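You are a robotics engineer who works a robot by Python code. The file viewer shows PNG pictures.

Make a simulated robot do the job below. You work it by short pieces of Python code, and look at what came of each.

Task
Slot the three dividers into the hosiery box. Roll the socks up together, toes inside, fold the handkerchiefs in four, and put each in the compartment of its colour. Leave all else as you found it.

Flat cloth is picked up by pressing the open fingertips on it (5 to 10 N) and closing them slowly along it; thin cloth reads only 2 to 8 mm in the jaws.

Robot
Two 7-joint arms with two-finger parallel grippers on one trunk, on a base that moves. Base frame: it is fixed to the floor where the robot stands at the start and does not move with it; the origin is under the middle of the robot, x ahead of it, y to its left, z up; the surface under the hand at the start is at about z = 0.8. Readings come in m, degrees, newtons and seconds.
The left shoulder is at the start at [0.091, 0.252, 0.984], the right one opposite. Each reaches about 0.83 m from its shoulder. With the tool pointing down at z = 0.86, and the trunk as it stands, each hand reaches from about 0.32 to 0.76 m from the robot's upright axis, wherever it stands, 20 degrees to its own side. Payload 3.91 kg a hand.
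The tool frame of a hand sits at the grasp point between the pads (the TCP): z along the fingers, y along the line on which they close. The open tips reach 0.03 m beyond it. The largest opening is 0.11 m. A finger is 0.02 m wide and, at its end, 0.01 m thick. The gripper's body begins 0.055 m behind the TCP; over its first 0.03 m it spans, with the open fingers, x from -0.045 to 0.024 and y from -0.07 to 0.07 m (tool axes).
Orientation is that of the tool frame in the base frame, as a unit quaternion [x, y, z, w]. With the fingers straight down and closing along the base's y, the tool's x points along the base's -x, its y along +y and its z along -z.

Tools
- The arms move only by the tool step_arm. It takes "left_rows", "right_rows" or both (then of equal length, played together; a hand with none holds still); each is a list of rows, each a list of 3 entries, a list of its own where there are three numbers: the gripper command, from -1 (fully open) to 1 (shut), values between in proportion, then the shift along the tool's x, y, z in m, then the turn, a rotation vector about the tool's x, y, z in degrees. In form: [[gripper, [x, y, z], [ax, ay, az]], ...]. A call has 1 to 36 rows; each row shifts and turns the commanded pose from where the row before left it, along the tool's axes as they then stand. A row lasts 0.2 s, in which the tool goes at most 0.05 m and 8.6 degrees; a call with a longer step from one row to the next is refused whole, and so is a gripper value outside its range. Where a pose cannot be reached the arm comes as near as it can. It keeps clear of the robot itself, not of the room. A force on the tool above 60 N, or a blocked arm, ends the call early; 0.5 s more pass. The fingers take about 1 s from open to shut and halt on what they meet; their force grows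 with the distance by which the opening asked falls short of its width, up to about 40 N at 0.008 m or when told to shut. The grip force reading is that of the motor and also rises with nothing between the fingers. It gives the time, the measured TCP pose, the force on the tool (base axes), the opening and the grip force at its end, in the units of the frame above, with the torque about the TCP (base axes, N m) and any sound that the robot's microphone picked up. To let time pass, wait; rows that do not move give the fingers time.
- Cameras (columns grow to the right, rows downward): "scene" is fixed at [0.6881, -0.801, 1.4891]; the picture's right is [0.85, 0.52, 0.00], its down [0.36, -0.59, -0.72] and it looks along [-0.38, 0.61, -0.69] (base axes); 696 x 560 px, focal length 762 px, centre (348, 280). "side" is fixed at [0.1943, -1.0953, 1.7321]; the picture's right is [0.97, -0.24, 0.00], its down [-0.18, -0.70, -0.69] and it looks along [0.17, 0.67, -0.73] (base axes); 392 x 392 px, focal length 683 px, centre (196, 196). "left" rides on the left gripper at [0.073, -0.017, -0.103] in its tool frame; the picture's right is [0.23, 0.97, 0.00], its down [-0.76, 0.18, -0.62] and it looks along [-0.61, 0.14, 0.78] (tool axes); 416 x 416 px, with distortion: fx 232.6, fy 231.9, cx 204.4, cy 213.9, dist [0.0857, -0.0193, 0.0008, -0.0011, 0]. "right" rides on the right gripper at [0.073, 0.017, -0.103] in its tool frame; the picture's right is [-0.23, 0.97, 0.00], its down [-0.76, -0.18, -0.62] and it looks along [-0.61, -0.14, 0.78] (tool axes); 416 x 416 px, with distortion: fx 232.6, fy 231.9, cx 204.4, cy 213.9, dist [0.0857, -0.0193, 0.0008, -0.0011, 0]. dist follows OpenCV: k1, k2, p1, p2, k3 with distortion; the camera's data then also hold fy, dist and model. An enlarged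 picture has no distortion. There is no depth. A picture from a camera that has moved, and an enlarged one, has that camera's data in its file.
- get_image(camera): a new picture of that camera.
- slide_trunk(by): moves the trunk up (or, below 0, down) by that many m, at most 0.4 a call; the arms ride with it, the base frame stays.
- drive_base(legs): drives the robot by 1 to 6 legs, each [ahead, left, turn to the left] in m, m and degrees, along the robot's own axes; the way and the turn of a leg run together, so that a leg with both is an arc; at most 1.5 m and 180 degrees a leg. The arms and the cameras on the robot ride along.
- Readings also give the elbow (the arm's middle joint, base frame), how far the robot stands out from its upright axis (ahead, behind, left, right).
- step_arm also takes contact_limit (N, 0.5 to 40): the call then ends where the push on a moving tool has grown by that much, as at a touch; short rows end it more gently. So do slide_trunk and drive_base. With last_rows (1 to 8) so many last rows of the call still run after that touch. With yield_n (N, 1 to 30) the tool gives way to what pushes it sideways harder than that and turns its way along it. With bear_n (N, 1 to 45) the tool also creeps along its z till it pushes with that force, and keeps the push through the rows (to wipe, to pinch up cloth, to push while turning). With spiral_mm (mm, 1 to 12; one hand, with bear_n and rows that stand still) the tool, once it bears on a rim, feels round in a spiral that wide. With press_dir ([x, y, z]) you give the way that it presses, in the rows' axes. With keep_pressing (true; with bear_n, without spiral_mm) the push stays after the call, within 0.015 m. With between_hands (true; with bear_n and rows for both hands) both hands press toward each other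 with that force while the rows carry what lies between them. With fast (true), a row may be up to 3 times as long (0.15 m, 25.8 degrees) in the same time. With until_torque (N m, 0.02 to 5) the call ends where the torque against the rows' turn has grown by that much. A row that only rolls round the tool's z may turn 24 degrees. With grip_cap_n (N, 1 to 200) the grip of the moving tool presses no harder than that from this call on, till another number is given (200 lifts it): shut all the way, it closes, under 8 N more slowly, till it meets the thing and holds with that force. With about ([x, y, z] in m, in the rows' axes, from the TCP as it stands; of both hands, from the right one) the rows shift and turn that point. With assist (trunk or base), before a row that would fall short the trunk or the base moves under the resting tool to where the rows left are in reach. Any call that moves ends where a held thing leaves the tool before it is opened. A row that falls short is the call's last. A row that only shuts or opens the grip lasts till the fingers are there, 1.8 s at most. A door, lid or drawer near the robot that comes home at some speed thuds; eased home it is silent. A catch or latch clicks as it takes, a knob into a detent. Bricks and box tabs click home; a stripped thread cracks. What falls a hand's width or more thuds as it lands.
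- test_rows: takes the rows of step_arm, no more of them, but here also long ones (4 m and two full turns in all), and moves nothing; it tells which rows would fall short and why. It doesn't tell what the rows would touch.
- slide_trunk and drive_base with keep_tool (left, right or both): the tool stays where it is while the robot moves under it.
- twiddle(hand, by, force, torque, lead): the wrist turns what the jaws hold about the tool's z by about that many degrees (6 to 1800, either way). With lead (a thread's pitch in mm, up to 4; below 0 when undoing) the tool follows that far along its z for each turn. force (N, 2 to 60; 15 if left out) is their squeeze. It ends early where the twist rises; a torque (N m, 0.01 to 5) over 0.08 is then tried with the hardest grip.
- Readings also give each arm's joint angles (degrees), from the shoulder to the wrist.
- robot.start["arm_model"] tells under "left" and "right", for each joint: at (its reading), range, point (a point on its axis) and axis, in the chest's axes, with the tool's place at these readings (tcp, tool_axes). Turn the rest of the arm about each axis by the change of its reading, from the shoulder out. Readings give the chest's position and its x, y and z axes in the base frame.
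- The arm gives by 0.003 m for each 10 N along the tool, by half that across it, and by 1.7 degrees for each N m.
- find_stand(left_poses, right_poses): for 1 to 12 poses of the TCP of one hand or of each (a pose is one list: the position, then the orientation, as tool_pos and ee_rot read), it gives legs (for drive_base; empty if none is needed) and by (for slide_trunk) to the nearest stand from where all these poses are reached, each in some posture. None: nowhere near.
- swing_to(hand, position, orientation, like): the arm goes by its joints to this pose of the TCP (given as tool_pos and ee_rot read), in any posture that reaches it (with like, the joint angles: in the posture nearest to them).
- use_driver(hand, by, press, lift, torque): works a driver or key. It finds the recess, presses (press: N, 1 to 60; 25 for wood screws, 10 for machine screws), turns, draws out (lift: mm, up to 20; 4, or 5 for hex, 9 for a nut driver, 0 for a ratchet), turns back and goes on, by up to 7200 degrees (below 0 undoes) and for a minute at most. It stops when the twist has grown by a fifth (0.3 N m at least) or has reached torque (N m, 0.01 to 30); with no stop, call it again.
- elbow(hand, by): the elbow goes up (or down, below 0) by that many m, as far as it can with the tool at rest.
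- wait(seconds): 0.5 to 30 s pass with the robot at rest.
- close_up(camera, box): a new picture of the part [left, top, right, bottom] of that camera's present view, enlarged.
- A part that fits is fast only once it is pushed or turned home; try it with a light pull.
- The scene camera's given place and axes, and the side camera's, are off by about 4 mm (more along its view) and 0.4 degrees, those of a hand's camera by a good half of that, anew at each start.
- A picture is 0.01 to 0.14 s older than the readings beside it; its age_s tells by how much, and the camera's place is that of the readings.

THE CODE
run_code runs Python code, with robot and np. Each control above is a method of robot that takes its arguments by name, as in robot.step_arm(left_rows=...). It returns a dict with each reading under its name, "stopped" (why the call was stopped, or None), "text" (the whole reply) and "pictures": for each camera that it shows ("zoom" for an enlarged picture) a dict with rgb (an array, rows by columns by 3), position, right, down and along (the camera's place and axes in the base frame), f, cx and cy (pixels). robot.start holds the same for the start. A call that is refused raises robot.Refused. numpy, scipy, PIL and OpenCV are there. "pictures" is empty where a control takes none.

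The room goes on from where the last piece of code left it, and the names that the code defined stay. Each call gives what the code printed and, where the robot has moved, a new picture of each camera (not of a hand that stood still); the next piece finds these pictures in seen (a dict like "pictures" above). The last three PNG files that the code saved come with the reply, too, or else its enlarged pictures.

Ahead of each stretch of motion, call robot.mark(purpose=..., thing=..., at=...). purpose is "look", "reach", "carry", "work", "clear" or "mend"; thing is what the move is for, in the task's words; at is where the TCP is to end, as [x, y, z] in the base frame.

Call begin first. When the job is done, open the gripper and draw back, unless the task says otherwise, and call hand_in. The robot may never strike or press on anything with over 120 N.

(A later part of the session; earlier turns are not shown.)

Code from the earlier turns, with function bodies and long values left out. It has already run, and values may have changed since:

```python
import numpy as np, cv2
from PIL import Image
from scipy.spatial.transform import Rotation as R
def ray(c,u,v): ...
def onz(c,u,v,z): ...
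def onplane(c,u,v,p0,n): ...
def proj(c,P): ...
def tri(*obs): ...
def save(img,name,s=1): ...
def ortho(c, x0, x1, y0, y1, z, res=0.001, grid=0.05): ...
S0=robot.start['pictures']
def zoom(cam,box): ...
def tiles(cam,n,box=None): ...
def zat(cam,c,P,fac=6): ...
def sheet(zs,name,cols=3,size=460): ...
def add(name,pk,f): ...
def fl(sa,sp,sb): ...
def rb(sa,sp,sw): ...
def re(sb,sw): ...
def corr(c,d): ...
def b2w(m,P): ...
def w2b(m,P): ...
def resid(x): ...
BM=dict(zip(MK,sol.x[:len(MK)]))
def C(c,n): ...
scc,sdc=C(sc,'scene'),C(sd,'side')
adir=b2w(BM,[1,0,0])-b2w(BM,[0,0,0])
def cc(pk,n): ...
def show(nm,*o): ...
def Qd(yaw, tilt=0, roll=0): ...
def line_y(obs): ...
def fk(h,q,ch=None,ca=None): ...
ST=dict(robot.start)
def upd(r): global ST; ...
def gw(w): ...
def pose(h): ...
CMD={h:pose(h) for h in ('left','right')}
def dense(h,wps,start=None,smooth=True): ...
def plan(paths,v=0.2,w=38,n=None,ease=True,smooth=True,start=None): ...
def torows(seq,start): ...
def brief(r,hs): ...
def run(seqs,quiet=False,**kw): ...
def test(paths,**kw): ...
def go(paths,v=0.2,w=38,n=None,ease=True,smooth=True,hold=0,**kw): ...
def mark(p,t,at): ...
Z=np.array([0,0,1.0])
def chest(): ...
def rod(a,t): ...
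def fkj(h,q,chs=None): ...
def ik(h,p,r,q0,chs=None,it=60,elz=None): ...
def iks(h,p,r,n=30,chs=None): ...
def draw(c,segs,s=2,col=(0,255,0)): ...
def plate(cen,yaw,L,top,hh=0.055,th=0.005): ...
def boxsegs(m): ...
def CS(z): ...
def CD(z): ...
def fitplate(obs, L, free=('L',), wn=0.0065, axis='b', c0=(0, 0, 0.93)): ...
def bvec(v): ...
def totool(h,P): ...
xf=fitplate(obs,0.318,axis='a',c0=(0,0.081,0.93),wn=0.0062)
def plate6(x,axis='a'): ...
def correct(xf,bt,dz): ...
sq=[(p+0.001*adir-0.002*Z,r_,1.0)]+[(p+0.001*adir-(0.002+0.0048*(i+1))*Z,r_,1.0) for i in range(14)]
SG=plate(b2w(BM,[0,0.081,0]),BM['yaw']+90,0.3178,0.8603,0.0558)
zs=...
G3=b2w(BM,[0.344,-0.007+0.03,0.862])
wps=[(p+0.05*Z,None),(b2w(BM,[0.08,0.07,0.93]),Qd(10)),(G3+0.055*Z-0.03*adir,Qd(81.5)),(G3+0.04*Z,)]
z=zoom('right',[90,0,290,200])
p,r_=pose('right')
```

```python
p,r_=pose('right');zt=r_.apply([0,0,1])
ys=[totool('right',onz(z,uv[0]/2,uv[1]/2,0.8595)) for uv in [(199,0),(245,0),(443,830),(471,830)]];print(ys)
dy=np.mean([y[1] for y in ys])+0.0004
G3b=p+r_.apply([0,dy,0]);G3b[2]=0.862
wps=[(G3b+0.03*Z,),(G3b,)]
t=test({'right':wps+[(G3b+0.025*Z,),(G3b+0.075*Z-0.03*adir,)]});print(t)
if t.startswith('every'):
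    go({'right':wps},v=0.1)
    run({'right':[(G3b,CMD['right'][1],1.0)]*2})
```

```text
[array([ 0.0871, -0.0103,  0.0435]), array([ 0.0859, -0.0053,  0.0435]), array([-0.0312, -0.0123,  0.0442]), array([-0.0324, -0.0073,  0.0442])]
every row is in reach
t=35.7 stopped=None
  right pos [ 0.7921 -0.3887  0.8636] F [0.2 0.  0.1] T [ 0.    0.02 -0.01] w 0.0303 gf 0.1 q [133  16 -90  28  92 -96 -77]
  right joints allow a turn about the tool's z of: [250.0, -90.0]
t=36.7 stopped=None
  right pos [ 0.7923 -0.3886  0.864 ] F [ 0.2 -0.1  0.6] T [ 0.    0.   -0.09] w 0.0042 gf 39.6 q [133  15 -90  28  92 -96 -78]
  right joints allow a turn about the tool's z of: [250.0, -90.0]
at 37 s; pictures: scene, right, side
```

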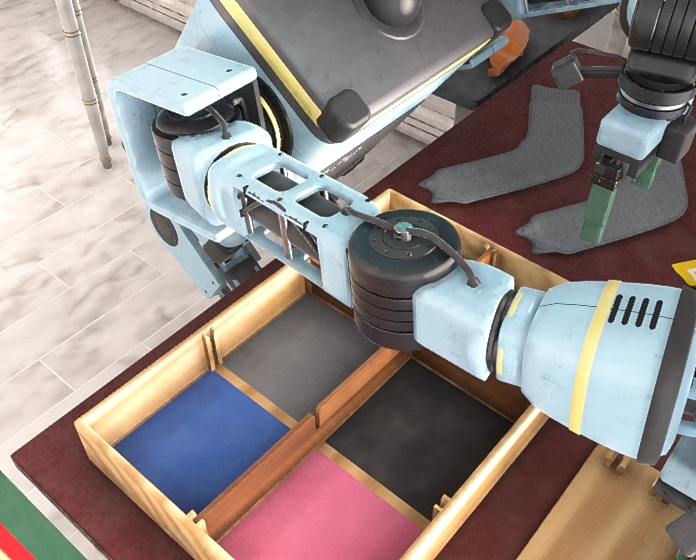

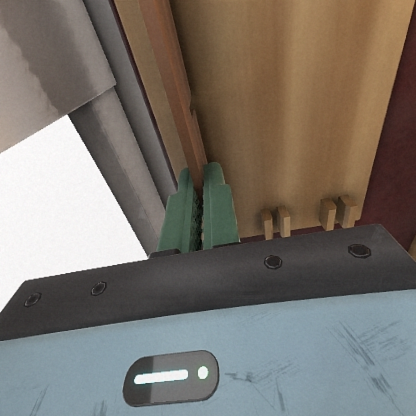

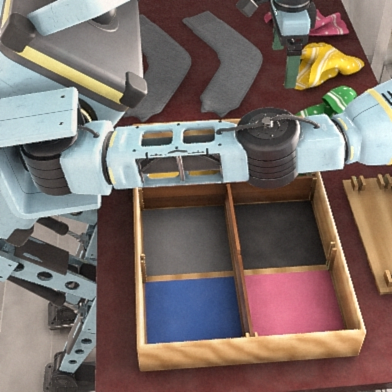

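```python
T3=b2w(BM,[0.032,-0.081-0.002,0.934])
mark('carry','second short divider',T3-0.07*Z)
rfin=R.from_rotvec(np.radians(bvec([0.6,1.3,-0.3])))*Qd(BM['yaw'])
wps=[(G3b+0.028*Z,),(G3b+0.08*Z-0.03*adir,),(b2w(BM,[0.1,-0.06,0.948]),Qd(20)),(T3+0.004*Z,rfin),(T3,)]
t=test({'right':wps});print(t)
go({'right':wps},v=0.16)
SG=plate(b2w(BM,[0,-0.081,0]),BM['yaw']+90,0.318,0.930,0.0555)
zs=[CS(zat('scene',scc,b2w(BM,[0.159,-0.081,0.895]))),CD(zat('side',sdc,b2w(BM,[0.159,-0.081,0.895]))),CS(zat('scene',scc,b2w(BM,[0,-0.081,0.885]))),CS(zat('scene',scc,b2w(BM,[-0.159,-0.081,0.895]))),CD(zat('side',sdc,b2w(BM,[-0.159,-0.081,0.895]))),CD(zat('side',sdc,b2w(BM,[0,-0.081,0.885])))]
pE=sheet(zs,'a.png')
sheet([dict(z,rgb=draw(z,SG+boxsegs(BM),1)) for z in zs],'b.png')
```

```text
every row is in reach
t=40.5 stopped=None
  right pos [ 0.4582 -0.4433  0.9329] F [ 0.2  0.2 -0.7] T [-0.04  0.01  0.  ] w 0.0042 gf 40.0 q [ 148   78  -87  121  108 -108   48]
  right joints allow a turn about the tool's z of: [120.0, -220.0]
at 41 s; pictures: scene, right, side, a.png, b.png
```

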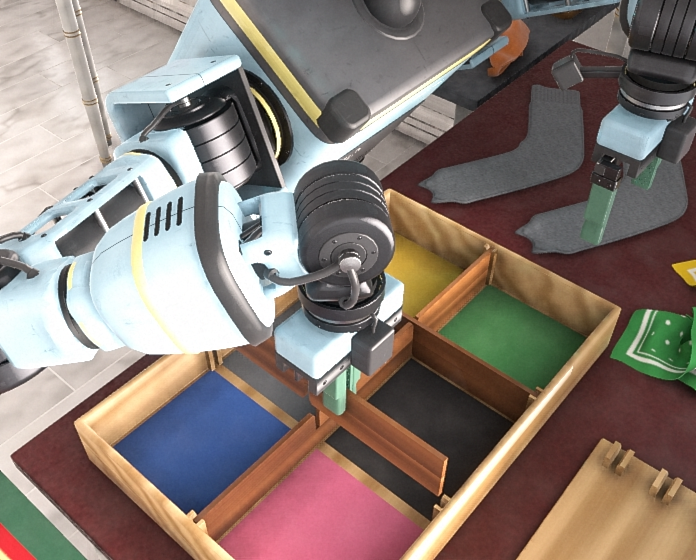

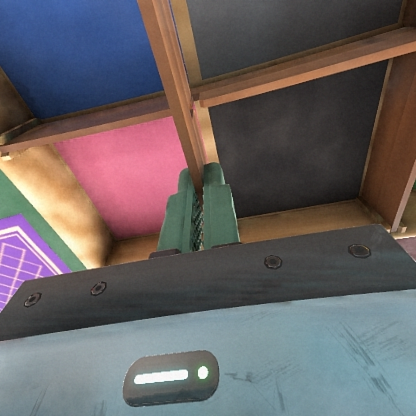

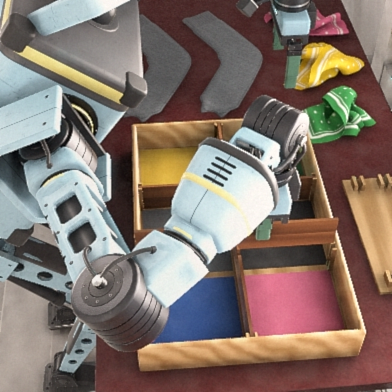

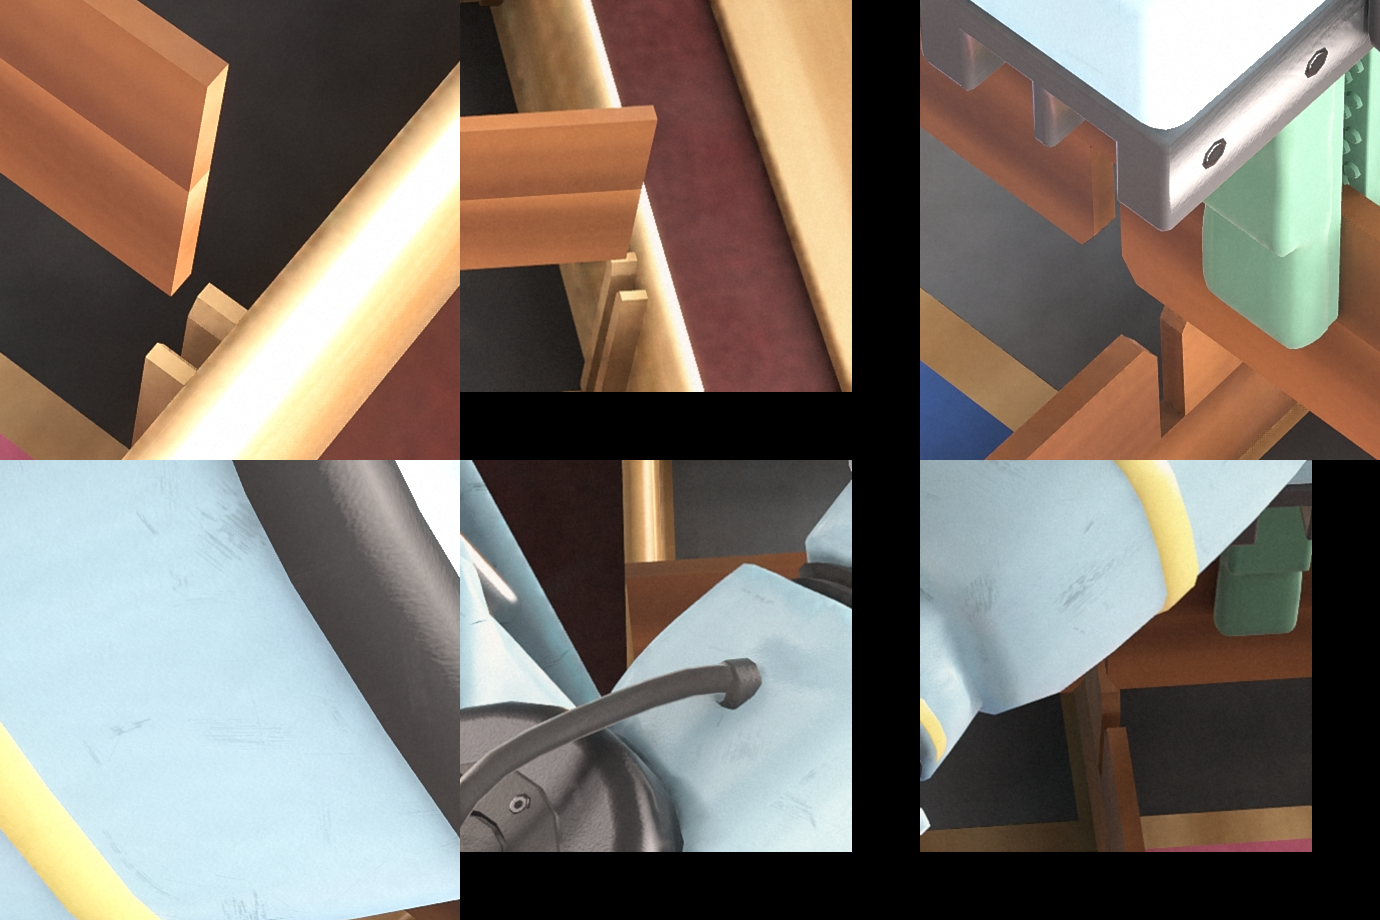

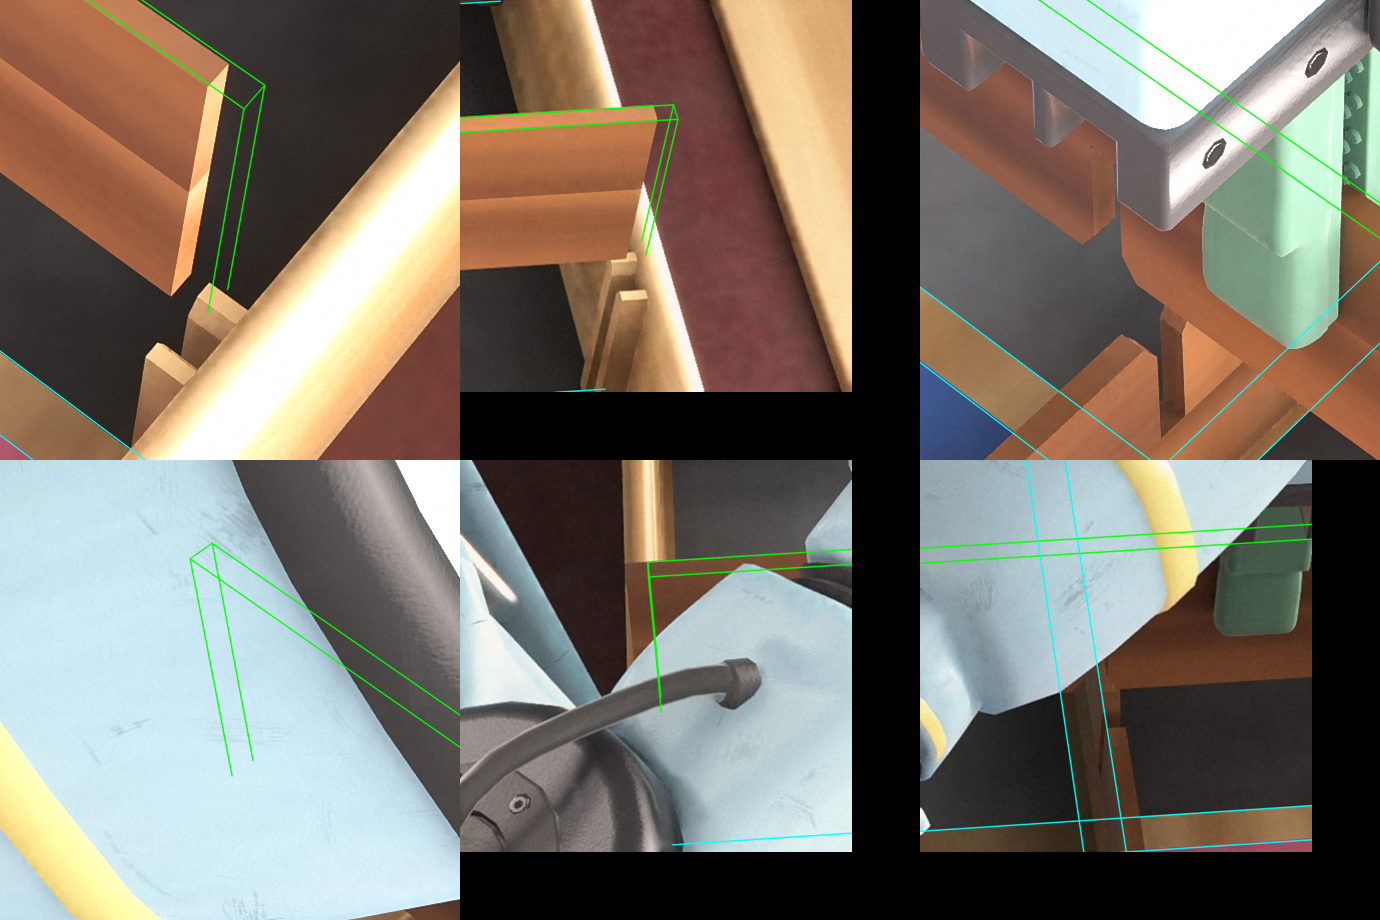

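```python
obs=[(pE(208,87),-1,1,0),(pE(229,64),1,1,0),(pE(172,297),-1,1,1),(pE(192,274),1,1,1),(pE(657,120),-1,1,0),(pE(654,105),1,1,0),(pE(626,258),-1,1,1),
(pE(1082,244),-1,(0,-1),1),(pE(1136,284),-1,(0,1),1),(pE(625,563),1,-1,0)]
xf=fitplate(obs,0.3178,axis='a',c0=(0,-0.081,0.93),wn=0.0060)
correct(xf,-0.081,0.9262-xf[2])
SG=plate(b2w(BM,[0,-0.081,0]),BM['yaw']+90,0.3178,0.9262,0.0558)
zs=[CS(zat('scene',scc,b2w(BM,[0.159,-0.081,0.895]))),CD(zat('side',sdc,b2w(BM,[0.159,-0.081,0.895]))),CS(zat('scene',scc,b2w(BM,[0,-0.081,0.885]))),CD(zat('side',sdc,b2w(BM,[-0.159,-0.081,0.895]))),CS(zat('scene',scc,b2w(BM,[-0.1,-0.081,0.87])))]
SG+=[(b2w(BM,[-0.159,-0.0835,0.8704]),b2w(BM,[0.159,-0.0835,0.8704]))]
pE=sheet([dict(z,rgb=draw(z,SG,1)) for z in zs],'b.png')
```

```text
centre [-0.0055 -0.082   0.931 ] rot [-0.5065  0.0303  0.0328] L,h,wn [0.3182 0.0562 0.0061] 
 sd [0.0002 0.0005 0.0006 0.4766 0.1648 0.1308 0.0003 0.0007 0.0002] 
 res [ 0.4 -0.2  0.2 -0.5 -0.2 -0.7 -0.4 -0.5  1.2  0.3 -0.1  1.   0.6  1.8  0.1  0.1  0.4 -0.4  0.1  0.5]
t=41.3 stopped=None
  right pos [ 0.4647 -0.4429  0.9289] F [ 0.   0.1 -0.5] T [-0.02 -0.03 -0.01] w 0.0042 gf 39.9 q [ 148   77  -88  120  108 -107   47]
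  right joints allow a turn about the tool's z of: [120.0, -220.0]
pred centre [ 0.0008 -0.0806  0.9273] pred rot [-0.0771  0.4092  0.032 ]
at 41 s; pictures: scene, right, side, b.png
```

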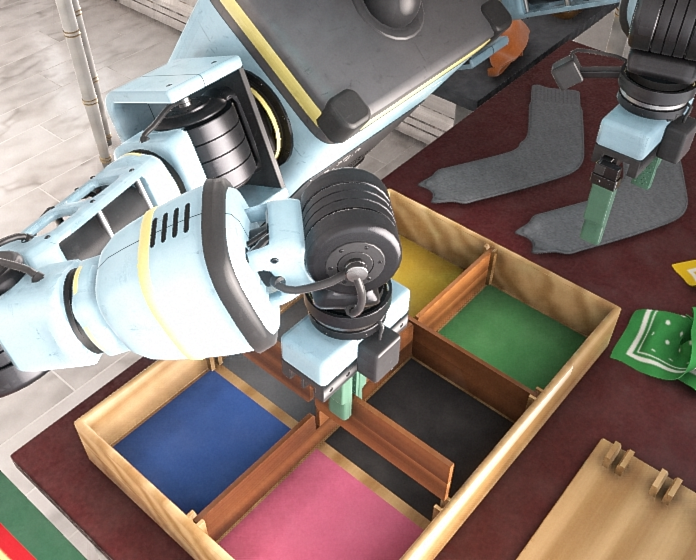

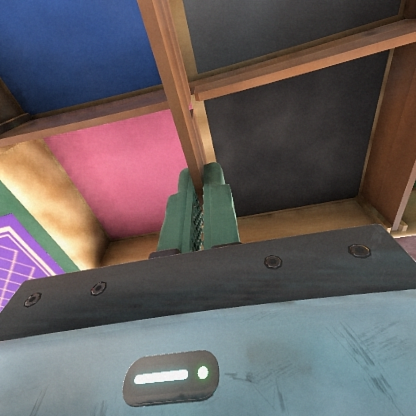

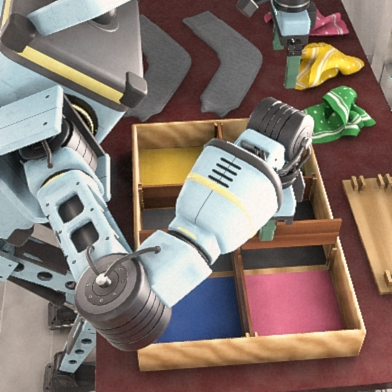

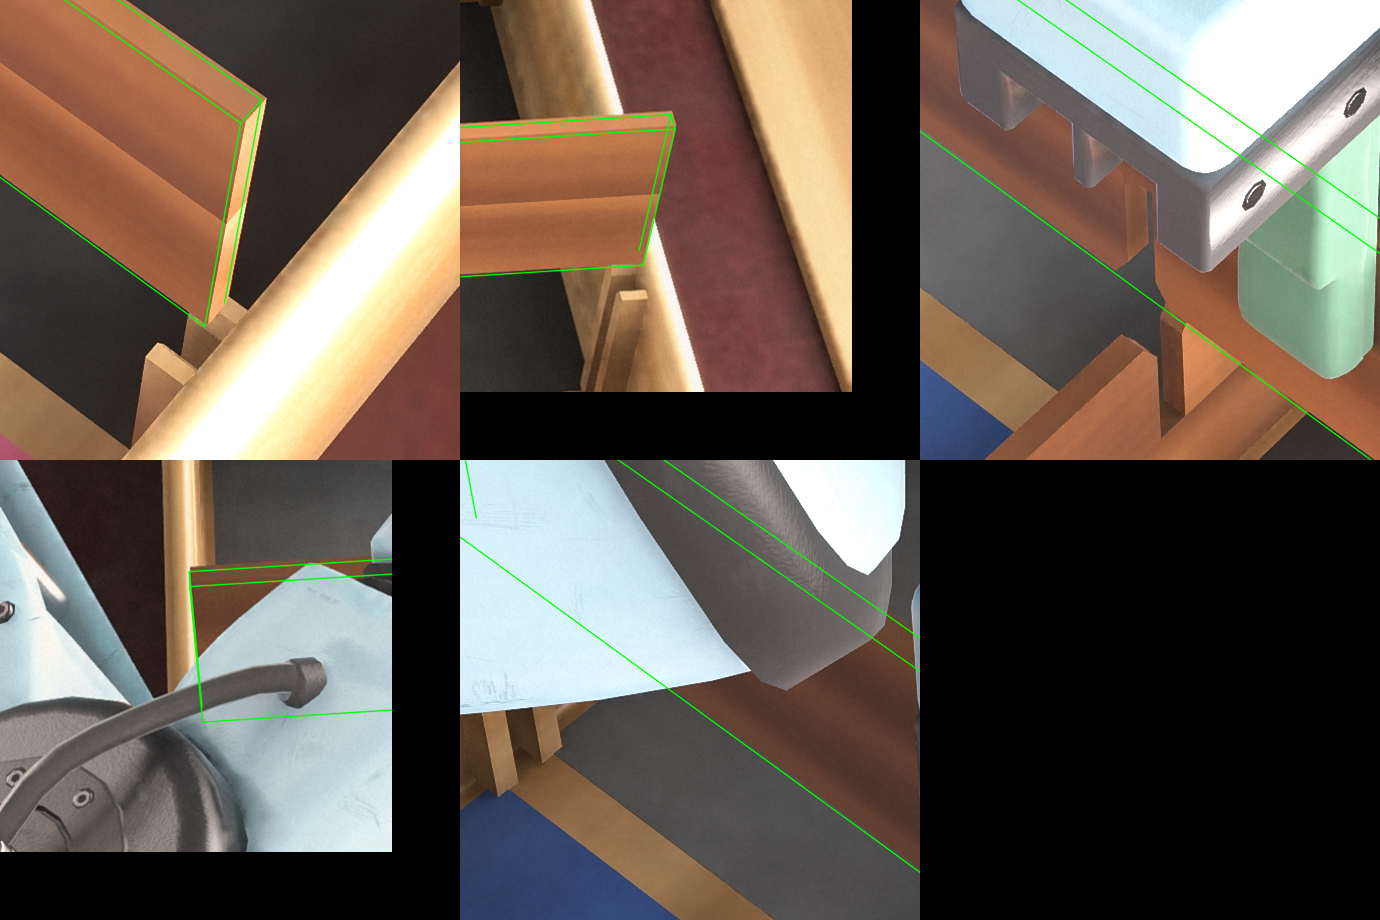

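```python
p,r_=CMD['right']
sq=[(p-0.005*(i+1)*Z,r_,1.0) for i in range(14)]
r=run({'right':sq},contact_limit=7)
SG=plate(b2w(BM,[0,-0.081,0]),BM['yaw']+90,0.3178,0.8603,0.0558)
zs=[CS(zat('scene',scc,b2w(BM,[0.159,-0.081,0.85]))),CD(zat('side',sdc,b2w(BM,[0.159,-0.081,0.85]))),CD(zat('side',sdc,b2w(BM,[-0.159,-0.081,0.85])))]
pE=sheet([dict(z,rgb=draw(z,SG,1)) for z in zs],'b.png')
```

```text
t=44.8 stopped=stopped in row 14 (right hand): the force on the tool changed by as much as was asked; the commanded pose now lies on the row's line, as far along as the tool got
  right pos [ 0.4648 -0.4427  0.8632] F [0.  0.2 0.5] T [-0.05 -0.07 -0.01] w 0.0042 gf 40.1 q [144  80 -95 125 101 -98  46]
  right joints allow a turn about the tool's z of: [120.0, -210.0] | stopped in row 14 (right hand): the force on the tool changed by as much as was asked; the commanded pose now lies on the row's line, as far along as the tool got
at 45 s; pictures: scene, right, side, b.png
```

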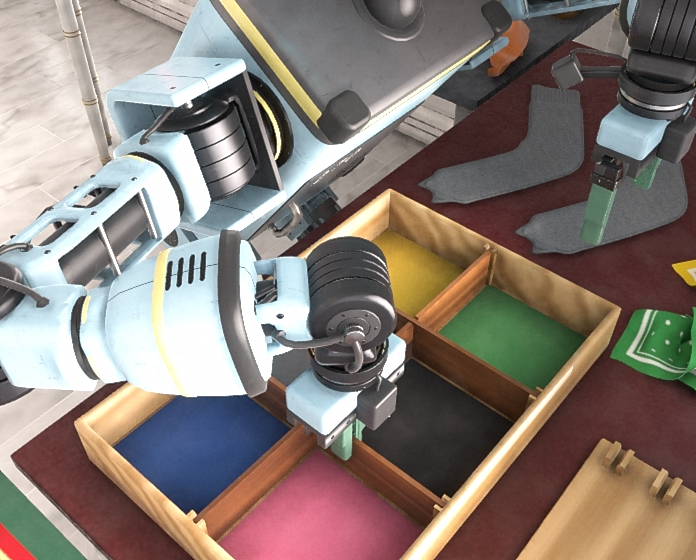

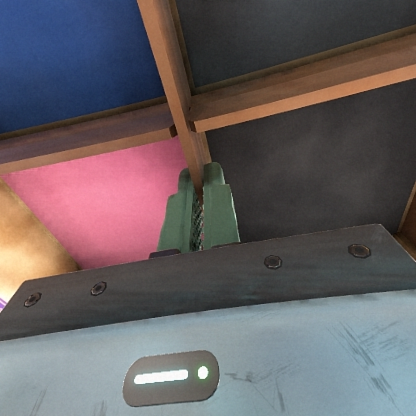

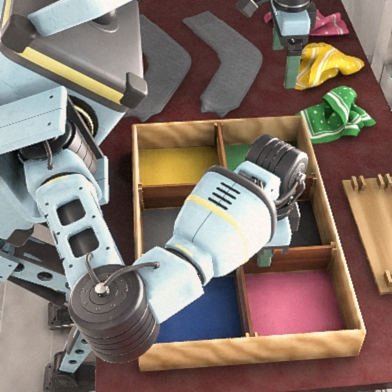

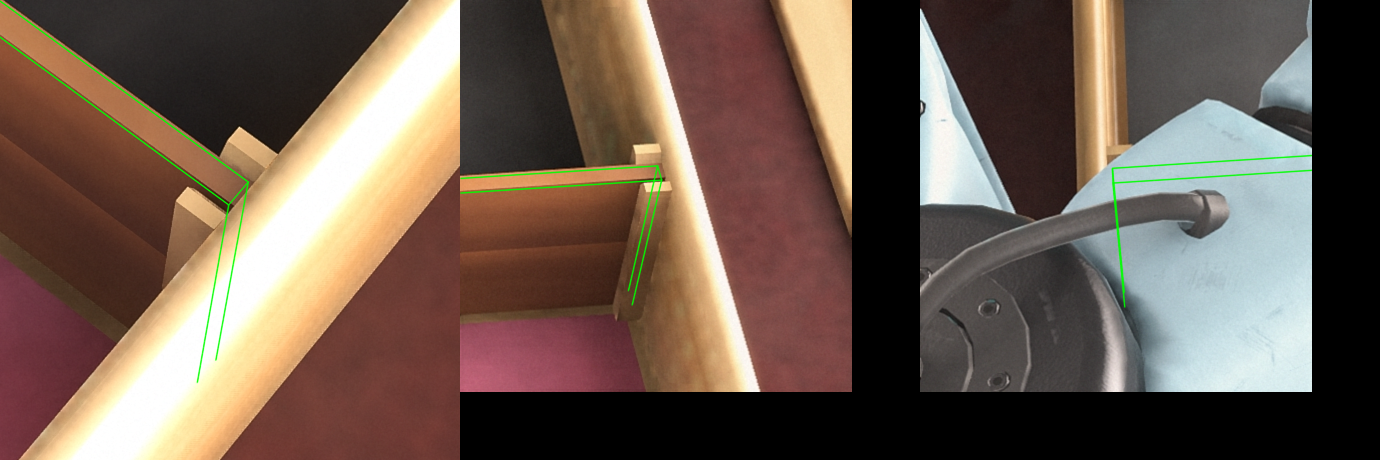

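```python
TY=-8.6
uu=np.array([np.cos(np.radians(TY)),np.sin(np.radians(TY)),0]);vv=np.array([-uu[1],uu[0],0])
def W(u,v,z=0.8): return u*uu+v*vv+z*Z
def T(P): P=np.array(P);return np.array([P@uu,P@vv,P[2]]) if P.ndim==1 else np.stack([P@uu,P@vv,P[:,2]],1)
def orthoT(cs,u0,u1,v0,v1,z,res=0.0005,grid=0.05,mask=None):
    us=np.arange(u1,u0,-res);vs=np.arange(v1,v0,-res);U,V=np.meshgrid(us,vs,indexing='ij')
    P=U.ravel()[:,None]*uu+V.ravel()[:,None]*vv+z*Z
    im=np.zeros(U.shape+(3,),np.uint8)
    for c in (cs if isinstance(cs,list) else [cs]):
        uv=proj(c,P).astype(np.float32);Pc=P-c['position'];Zc=Pc@c['along'];rr=((Pc@c['right'])**2+(Pc@c['down'])**2)/Zc**2
        h,w=c['rgb'].shape[:2]
        ok=((Zc>0)&(rr<2.5)&(uv[:,0]>=0)&(uv[:,0]<=w-1)&(uv[:,1]>=0)&(uv[:,1]<=h-1)).reshape(U.shape)
        t=cv2.remap(np.ascontiguousarray(c['rgb']),uv[:,0].reshape(U.shape),uv[:,1].reshape(U.shape),cv2.INTER_CUBIC,borderMode=cv2.BORDER_REPLICATE)
        im[ok]=t[ok]
    if grid:
        ov=im.copy();gu=np.arange(np.ceil(u0/grid-1e-6)*grid,u1,grid);gv=np.arange(np.ceil(v0/grid-1e-6)*grid,v1,grid)
        for g in gu: r=int(round((u1-g)/res));cv2.line(ov,(0,r),(im.shape[1],r),(0,255,255),1)
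        for g in gv: r=int(round((v1-g)/res));cv2.line(ov,(r,0),(r,im.shape[0]),(0,255,255),1)
        im=cv2.addWeighted(im,0.78,ov,0.22,0)
        for g in gu: cv2.putText(im,'%.2f'%g,(2,int(round((u1-g)/res))-2),0,0.42,(255,255,255),1,cv2.LINE_AA)
        for g in gv: cv2.putText(im,'%.2f'%g,(int(round((v1-g)/res))+2,12),0,0.42,(255,255,255),1,cv2.LINE_AA)
    return im
def fixedviews():
    a=[CS(z) for z in tiles('scene',2,[376,20,696,330])]
    b=[CD(zoom('side',bx)) for bx in ([90,0,200,110],[190,0,300,110],[282,0,392,110],[90,80,200,190],[190,80,300,190],[282,80,392,190])]
    return a,b
a,b=fixedviews()
save(orthoT(a,0.22,0.9,-0.1,0.65,0.803,0.0006),'a.png');save(orthoT(b,0.22,0.9,-0.1,0.65,0.803,0.0006),'b.png')
save(np.hstack([zoom('scene',[410,140,526,233])['rgb'],zoom('scene',[580,100,696,193])['rgb']]),'c.png')
```

```text
at 45 s; pictures: a.png, b.png, c.png
```

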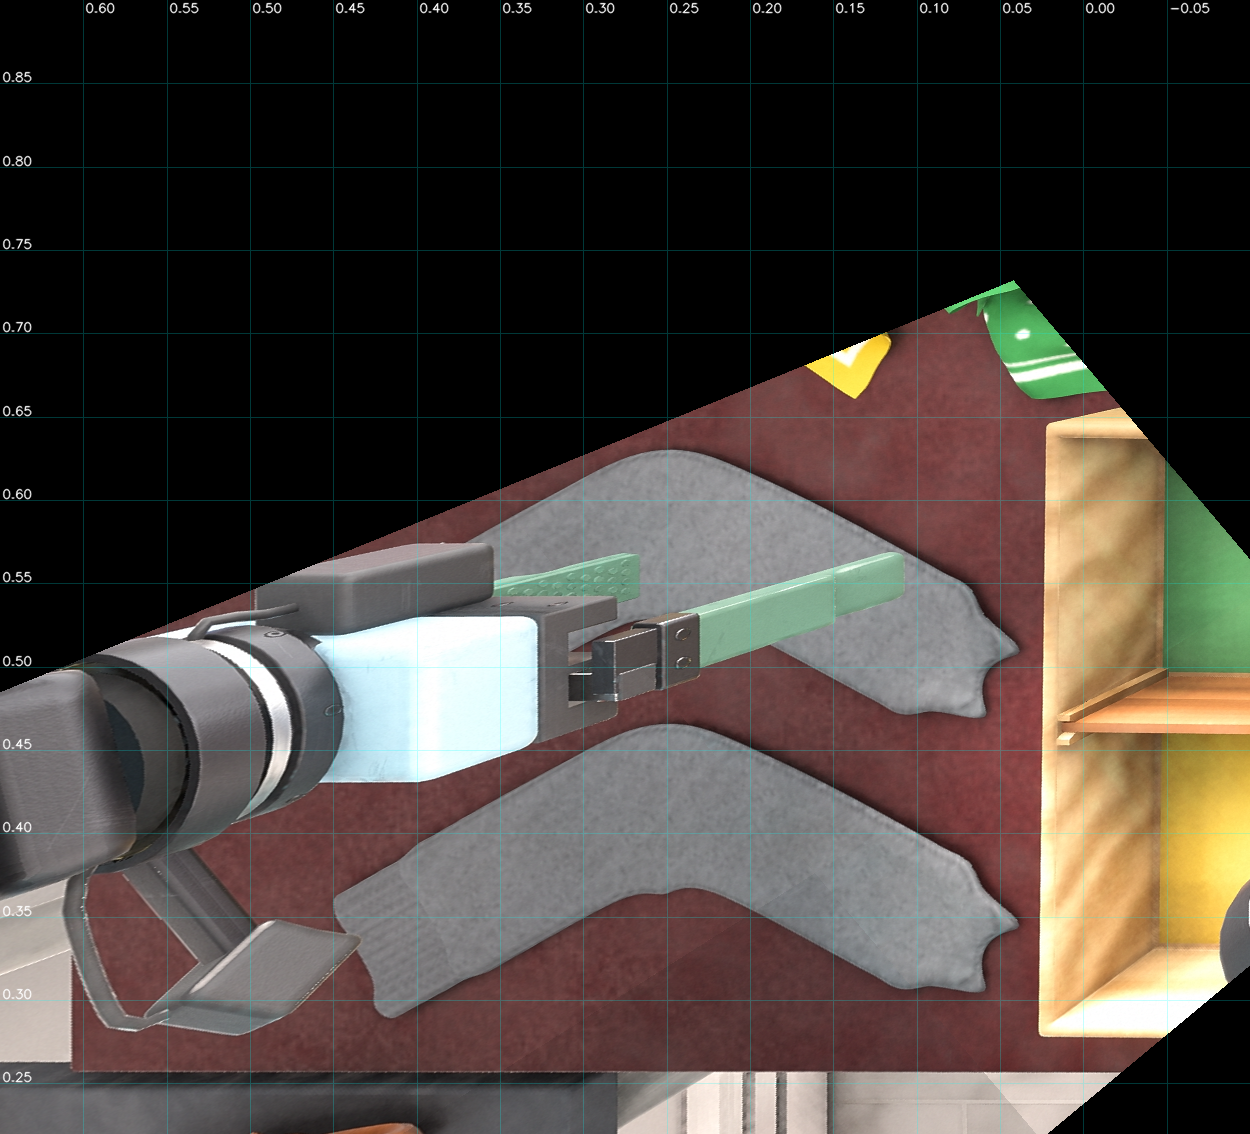

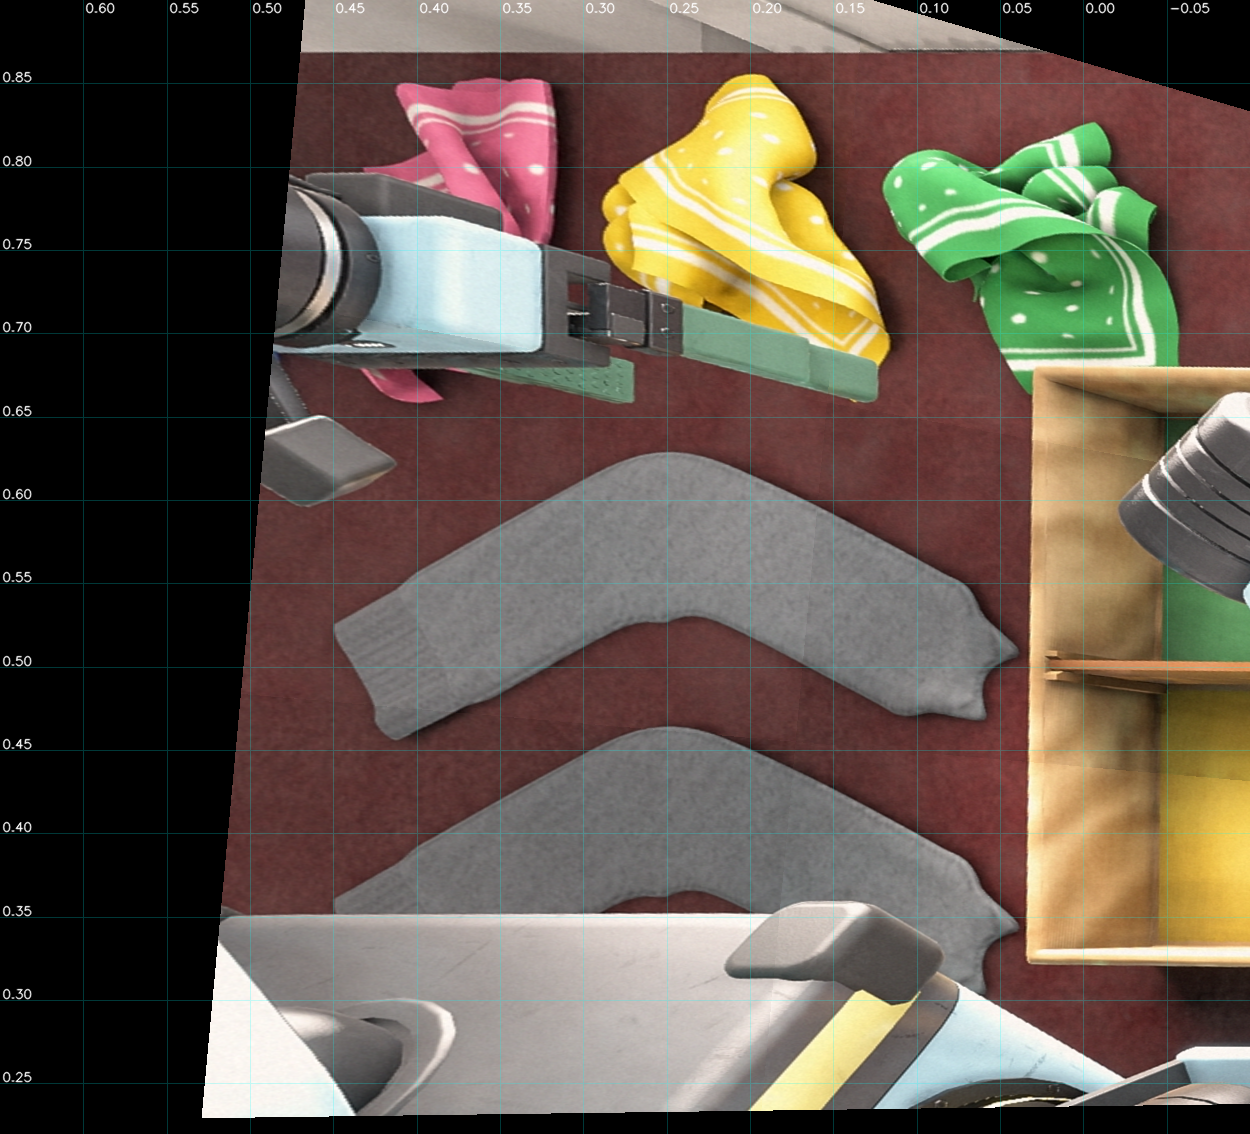

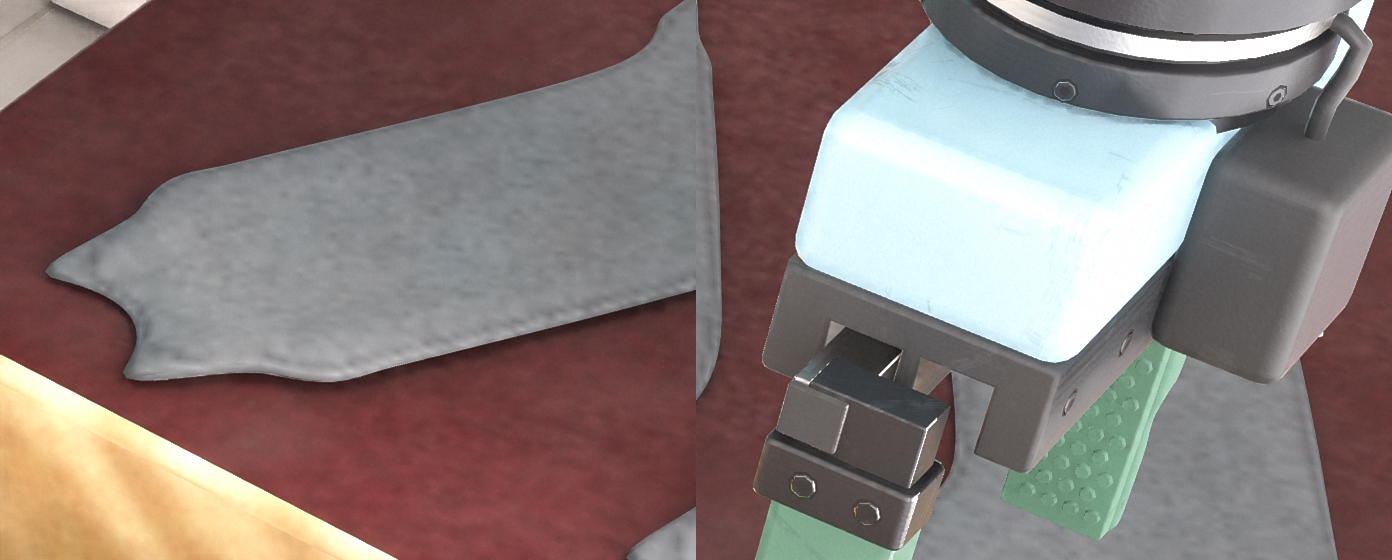

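```python
za=CS(zat('scene',scc,W(0.22,0.38,0.79),3.5));zb=CD(zat('side',sdc,W(0.22,0.33,0.79),3));zc=CS(zoom('scene',[0,0,232,187]))
a0=C(S0['scene'],'scene');b0=C(S0['side'],'side')
save(np.hstack([za['rgb'],zc['rgb']]),'a.png')
save(np.hstack([orthoT(a0,-0.4,0.4,0.0,0.8,0.79,0.001),orthoT(b0,-0.4,0.4,0.0,0.8,0.79,0.001)]),'b.png')
print('corner',T(tri((a0,953/2,207/2),(b0,287/3,168/3))[0]),tri((a0,953/2,207/2),(b0,287/3,168/3))[1])
print('foot',T(onz(scc,107,168,0)),T(onz(sdc,289/3,612/3,0.0)),T(onz(sdc,289/3,612/3,0.1)))
```

```text
corner [0.2439 0.3082 0.793 ] [0.0059, 0.0059]
foot [-1.1086  0.3578  0.    ] [0.1599 0.5648 0.    ] [0.1712 0.4716 0.1   ]
at 45 s; pictures: a.png, b.png
```

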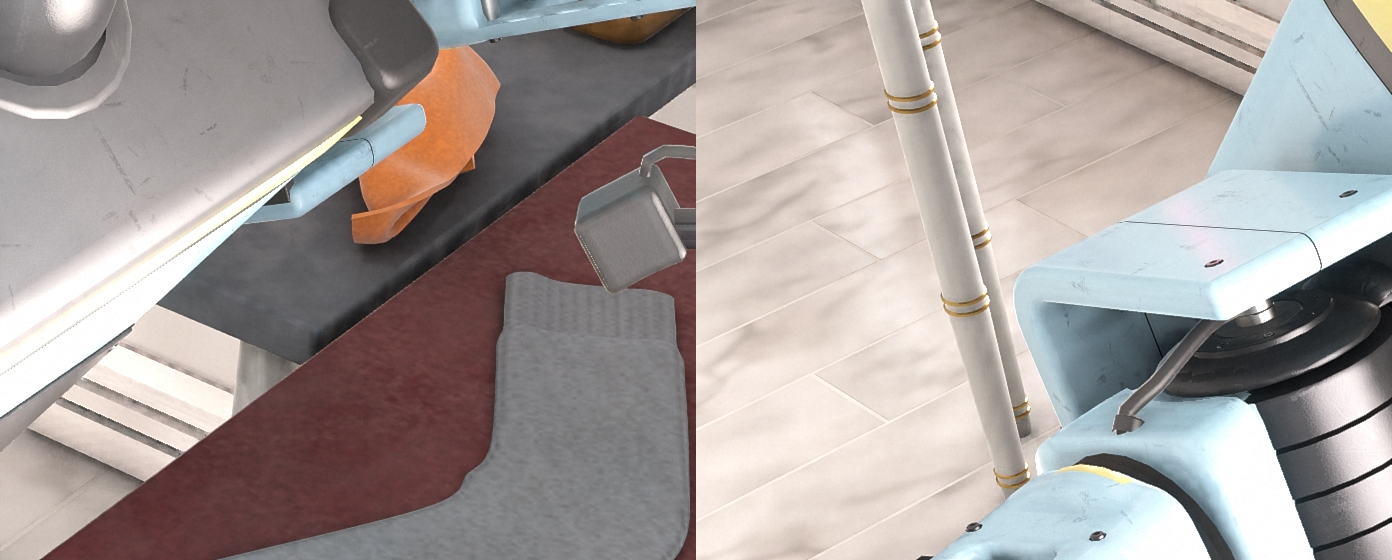

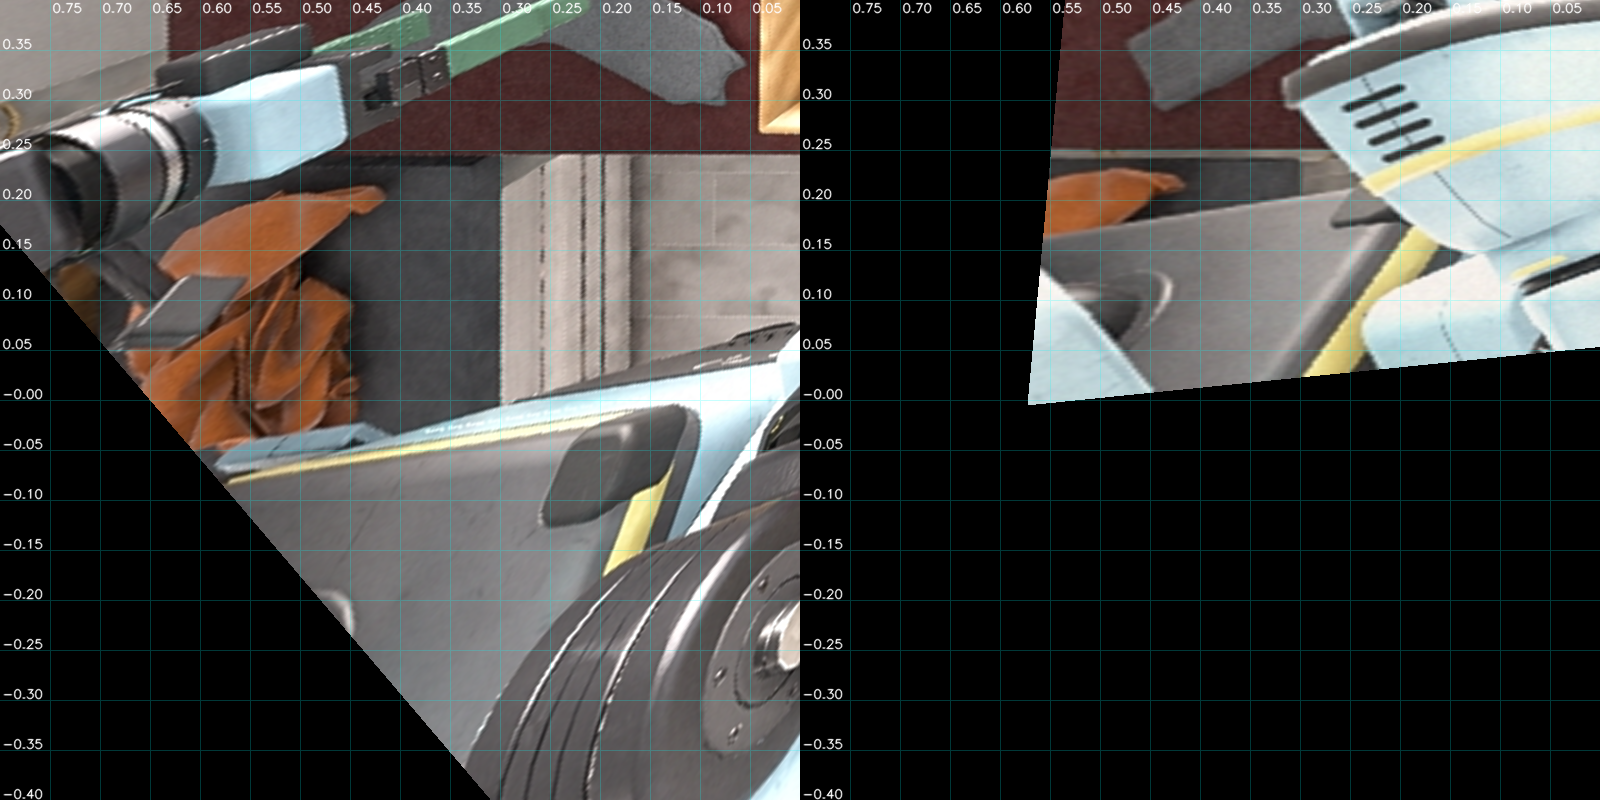

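```python
za=CS(zoom('scene',[490,0,640,120]));zb=CS(zoom('scene',[500,0,600,80]))
save(np.hstack([za['rgb'],zb['rgb']]),'a.png')
save(np.array(Image.fromarray(S0['scene']['rgb'][0:90,390:660]).resize((1350,450),Image.LANCZOS)),'b.png')
```

```text
at 45 s; pictures: a.png, b.png
```

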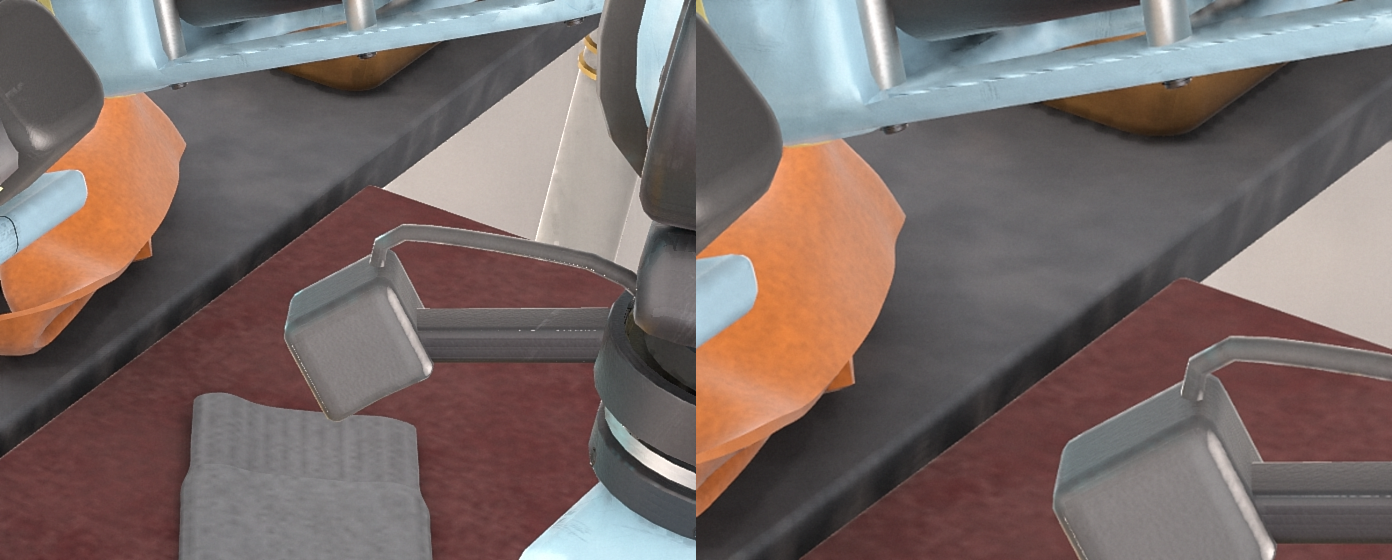

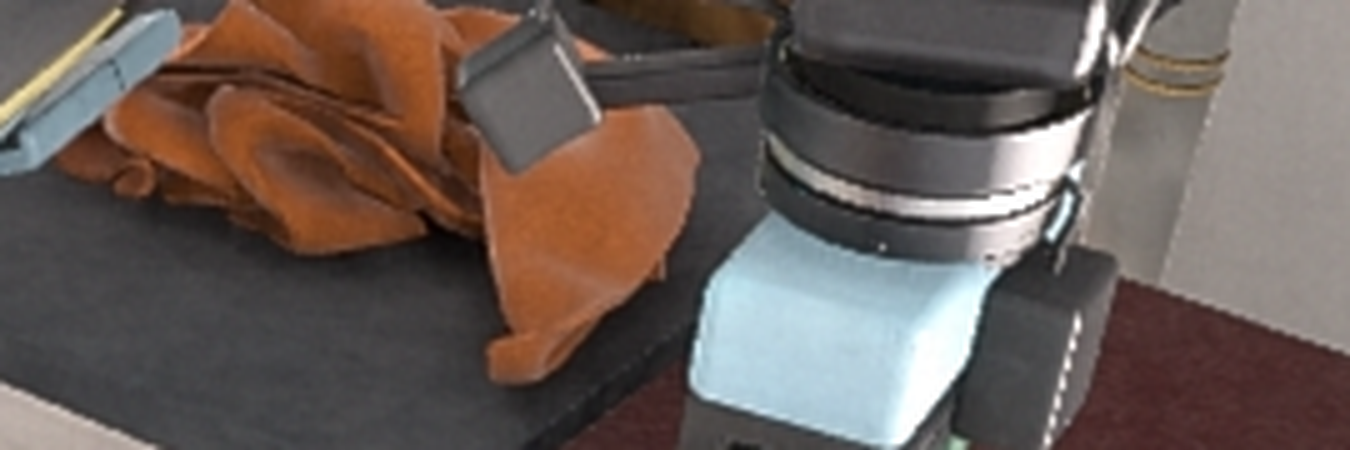

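```python
p,r_=CMD['right']
mark('clear','second short divider',p+0.1*Z+0.1*uu+0.1*vv)
run({'right':[(p,r_,gw(0.03))]},quiet=True)
go({'right':[(p+0.05*Z,),(p+0.09*Z+0.10*uu+0.12*vv,Qd(TY),gw(0.05))]},v=0.22)
mark('reach','socks',W(0.51,0.085,0.83))
r=upd(robot.drive_base(legs=[[-0.125,0.01,0.0]]));print(r['text'])
CMD={h:pose(h) for h in ('left','right')}
print(T(np.array(ST['chest position'])))
```

```text
t=47.4 stopped=None
  right pos [ 0.5818 -0.3389  0.9526] F [ 0.2  0.1 -0.1] T [-0.01  0.02 -0.01] w 0.0512 gf 0.0 q [ 148   50  -90  103  107 -102   55]
  right joints allow a turn about the tool's z of: [120.0, -230.0]
time_s: 49.0
left_tool_pos: [0.4867, -0.0833, 0.9962]
left_ee_rot: [0.071, 0.997, 0.004, -0.002]
left_force: [0.1, -0.2, 0.1]
left_wrist_torque: [0.03, 0.02, -0.01]
left_grip_width: 0.11
left_finger_force: 0.0
left_joint angles: [152.0, 5.2, -88.2, 77.5, 114.2, -99.5, 75.0]
left_elbow: [0.425, 0.211, 1.126]
right_tool_pos: [0.4618, -0.3095, 0.9533]
right_ee_rot: [0.072, 0.997, 0.0, -0.001]
right_force: [0.0, 0.0, -0.1]
right_wrist_torque: [0.0, -0.01, 0.0]
right_grip_width: 0.0512
right_finger_force: 0.1
right_joint angles: [148.1, 49.5, -90.3, 102.9, 107.5, -102.3, 55.0]
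right_elbow: [0.237, -0.507, 1.0691]
trunk travel left (down, up): [-0.241, 0.273]
robot x, y, heading: [-0.0041, 0.0203, -8.6]
stands out: [0.56, 0.32, 0.32, 0.55]
chest position: [0.0729, 0.0085, 0.9941]
chest axes: [[0.7931, -0.1188, -0.5974], [0.1482, 0.989, 0.0001], [0.5908, -0.0886, 0.802]]
[0.0708 0.0193 0.9941]
at 49 s; pictures: scene, right, left, side
```

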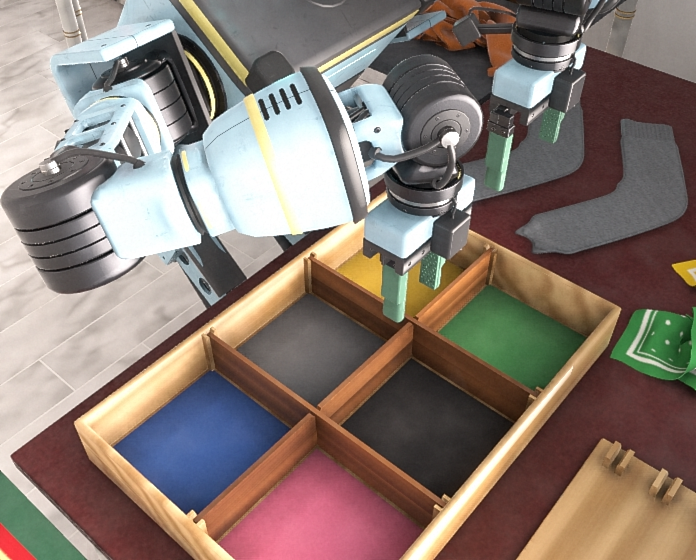

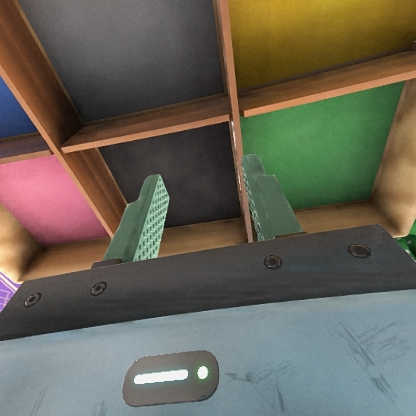

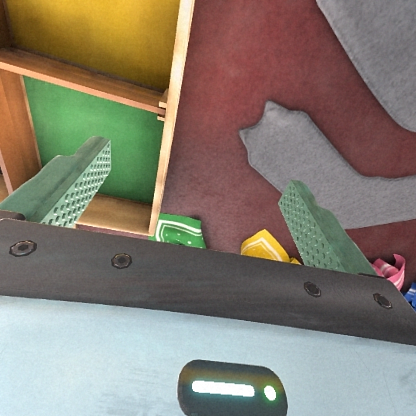

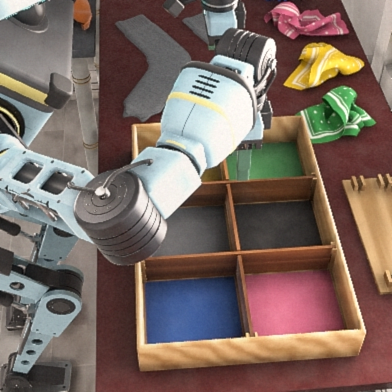

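```python
HK0=[CD(zoom('side',bx)) for bx in ([255,0,335,70],[290,0,370,70],[280,35,370,100],[295,80,385,150])]
def QT(yaw,tilt=0,roll=0): return Qd(TY+yaw,tilt,roll)
pR=W(0.516,0.090,0.842);pL=W(0.511,0.398,0.842)
rR=QT(-27);rL=QT(29)
paths={'right':[(W(0.51,-0.03,0.95),QT(-17),gw(0.05)),(pR+0.045*Z,rR),(pR,)],'left':[(W(0.50,0.27,0.97),QT(19),gw(0.06)),(pL+0.045*Z,rL,gw(0.05)),(pL,)]}
t=test({'right':paths['right']+[(pR-0.165*uu+0.05*Z,),(pR-0.165*uu,)],'left':paths['left']+[(pL-0.165*uu+0.05*Z,),(pL-0.165*uu,)]});print(t)
mark('reach','socks',pR-0.01*Z)
if t.startswith('every'): go(paths,v=0.22)
```

```text
every row is in reach
t=52.3 stopped=None
  right pos [0.5238 0.0123 0.8418] F [0.2 0.3 0. ] T [-0.04  0.03  0.  ] w 0.0512 gf 0.0 q [139   0 -98  77 104 -85 103]
  left pos [0.5648 0.3172 0.8414] F [0.  0.  0.3] T [ 0.   -0.01  0.  ] w 0.0492 gf 0.0 q [139  65 -98 103  96 -92  66]
  left joints allow a turn about the tool's z of: [230.0, -100.0] | right joints allow a turn about the tool's z of: [70.0, -270.0]
at 52 s; pictures: scene, right, left, side, 184_zoom.png, 185_zoom.png, 186_zoom.png
```

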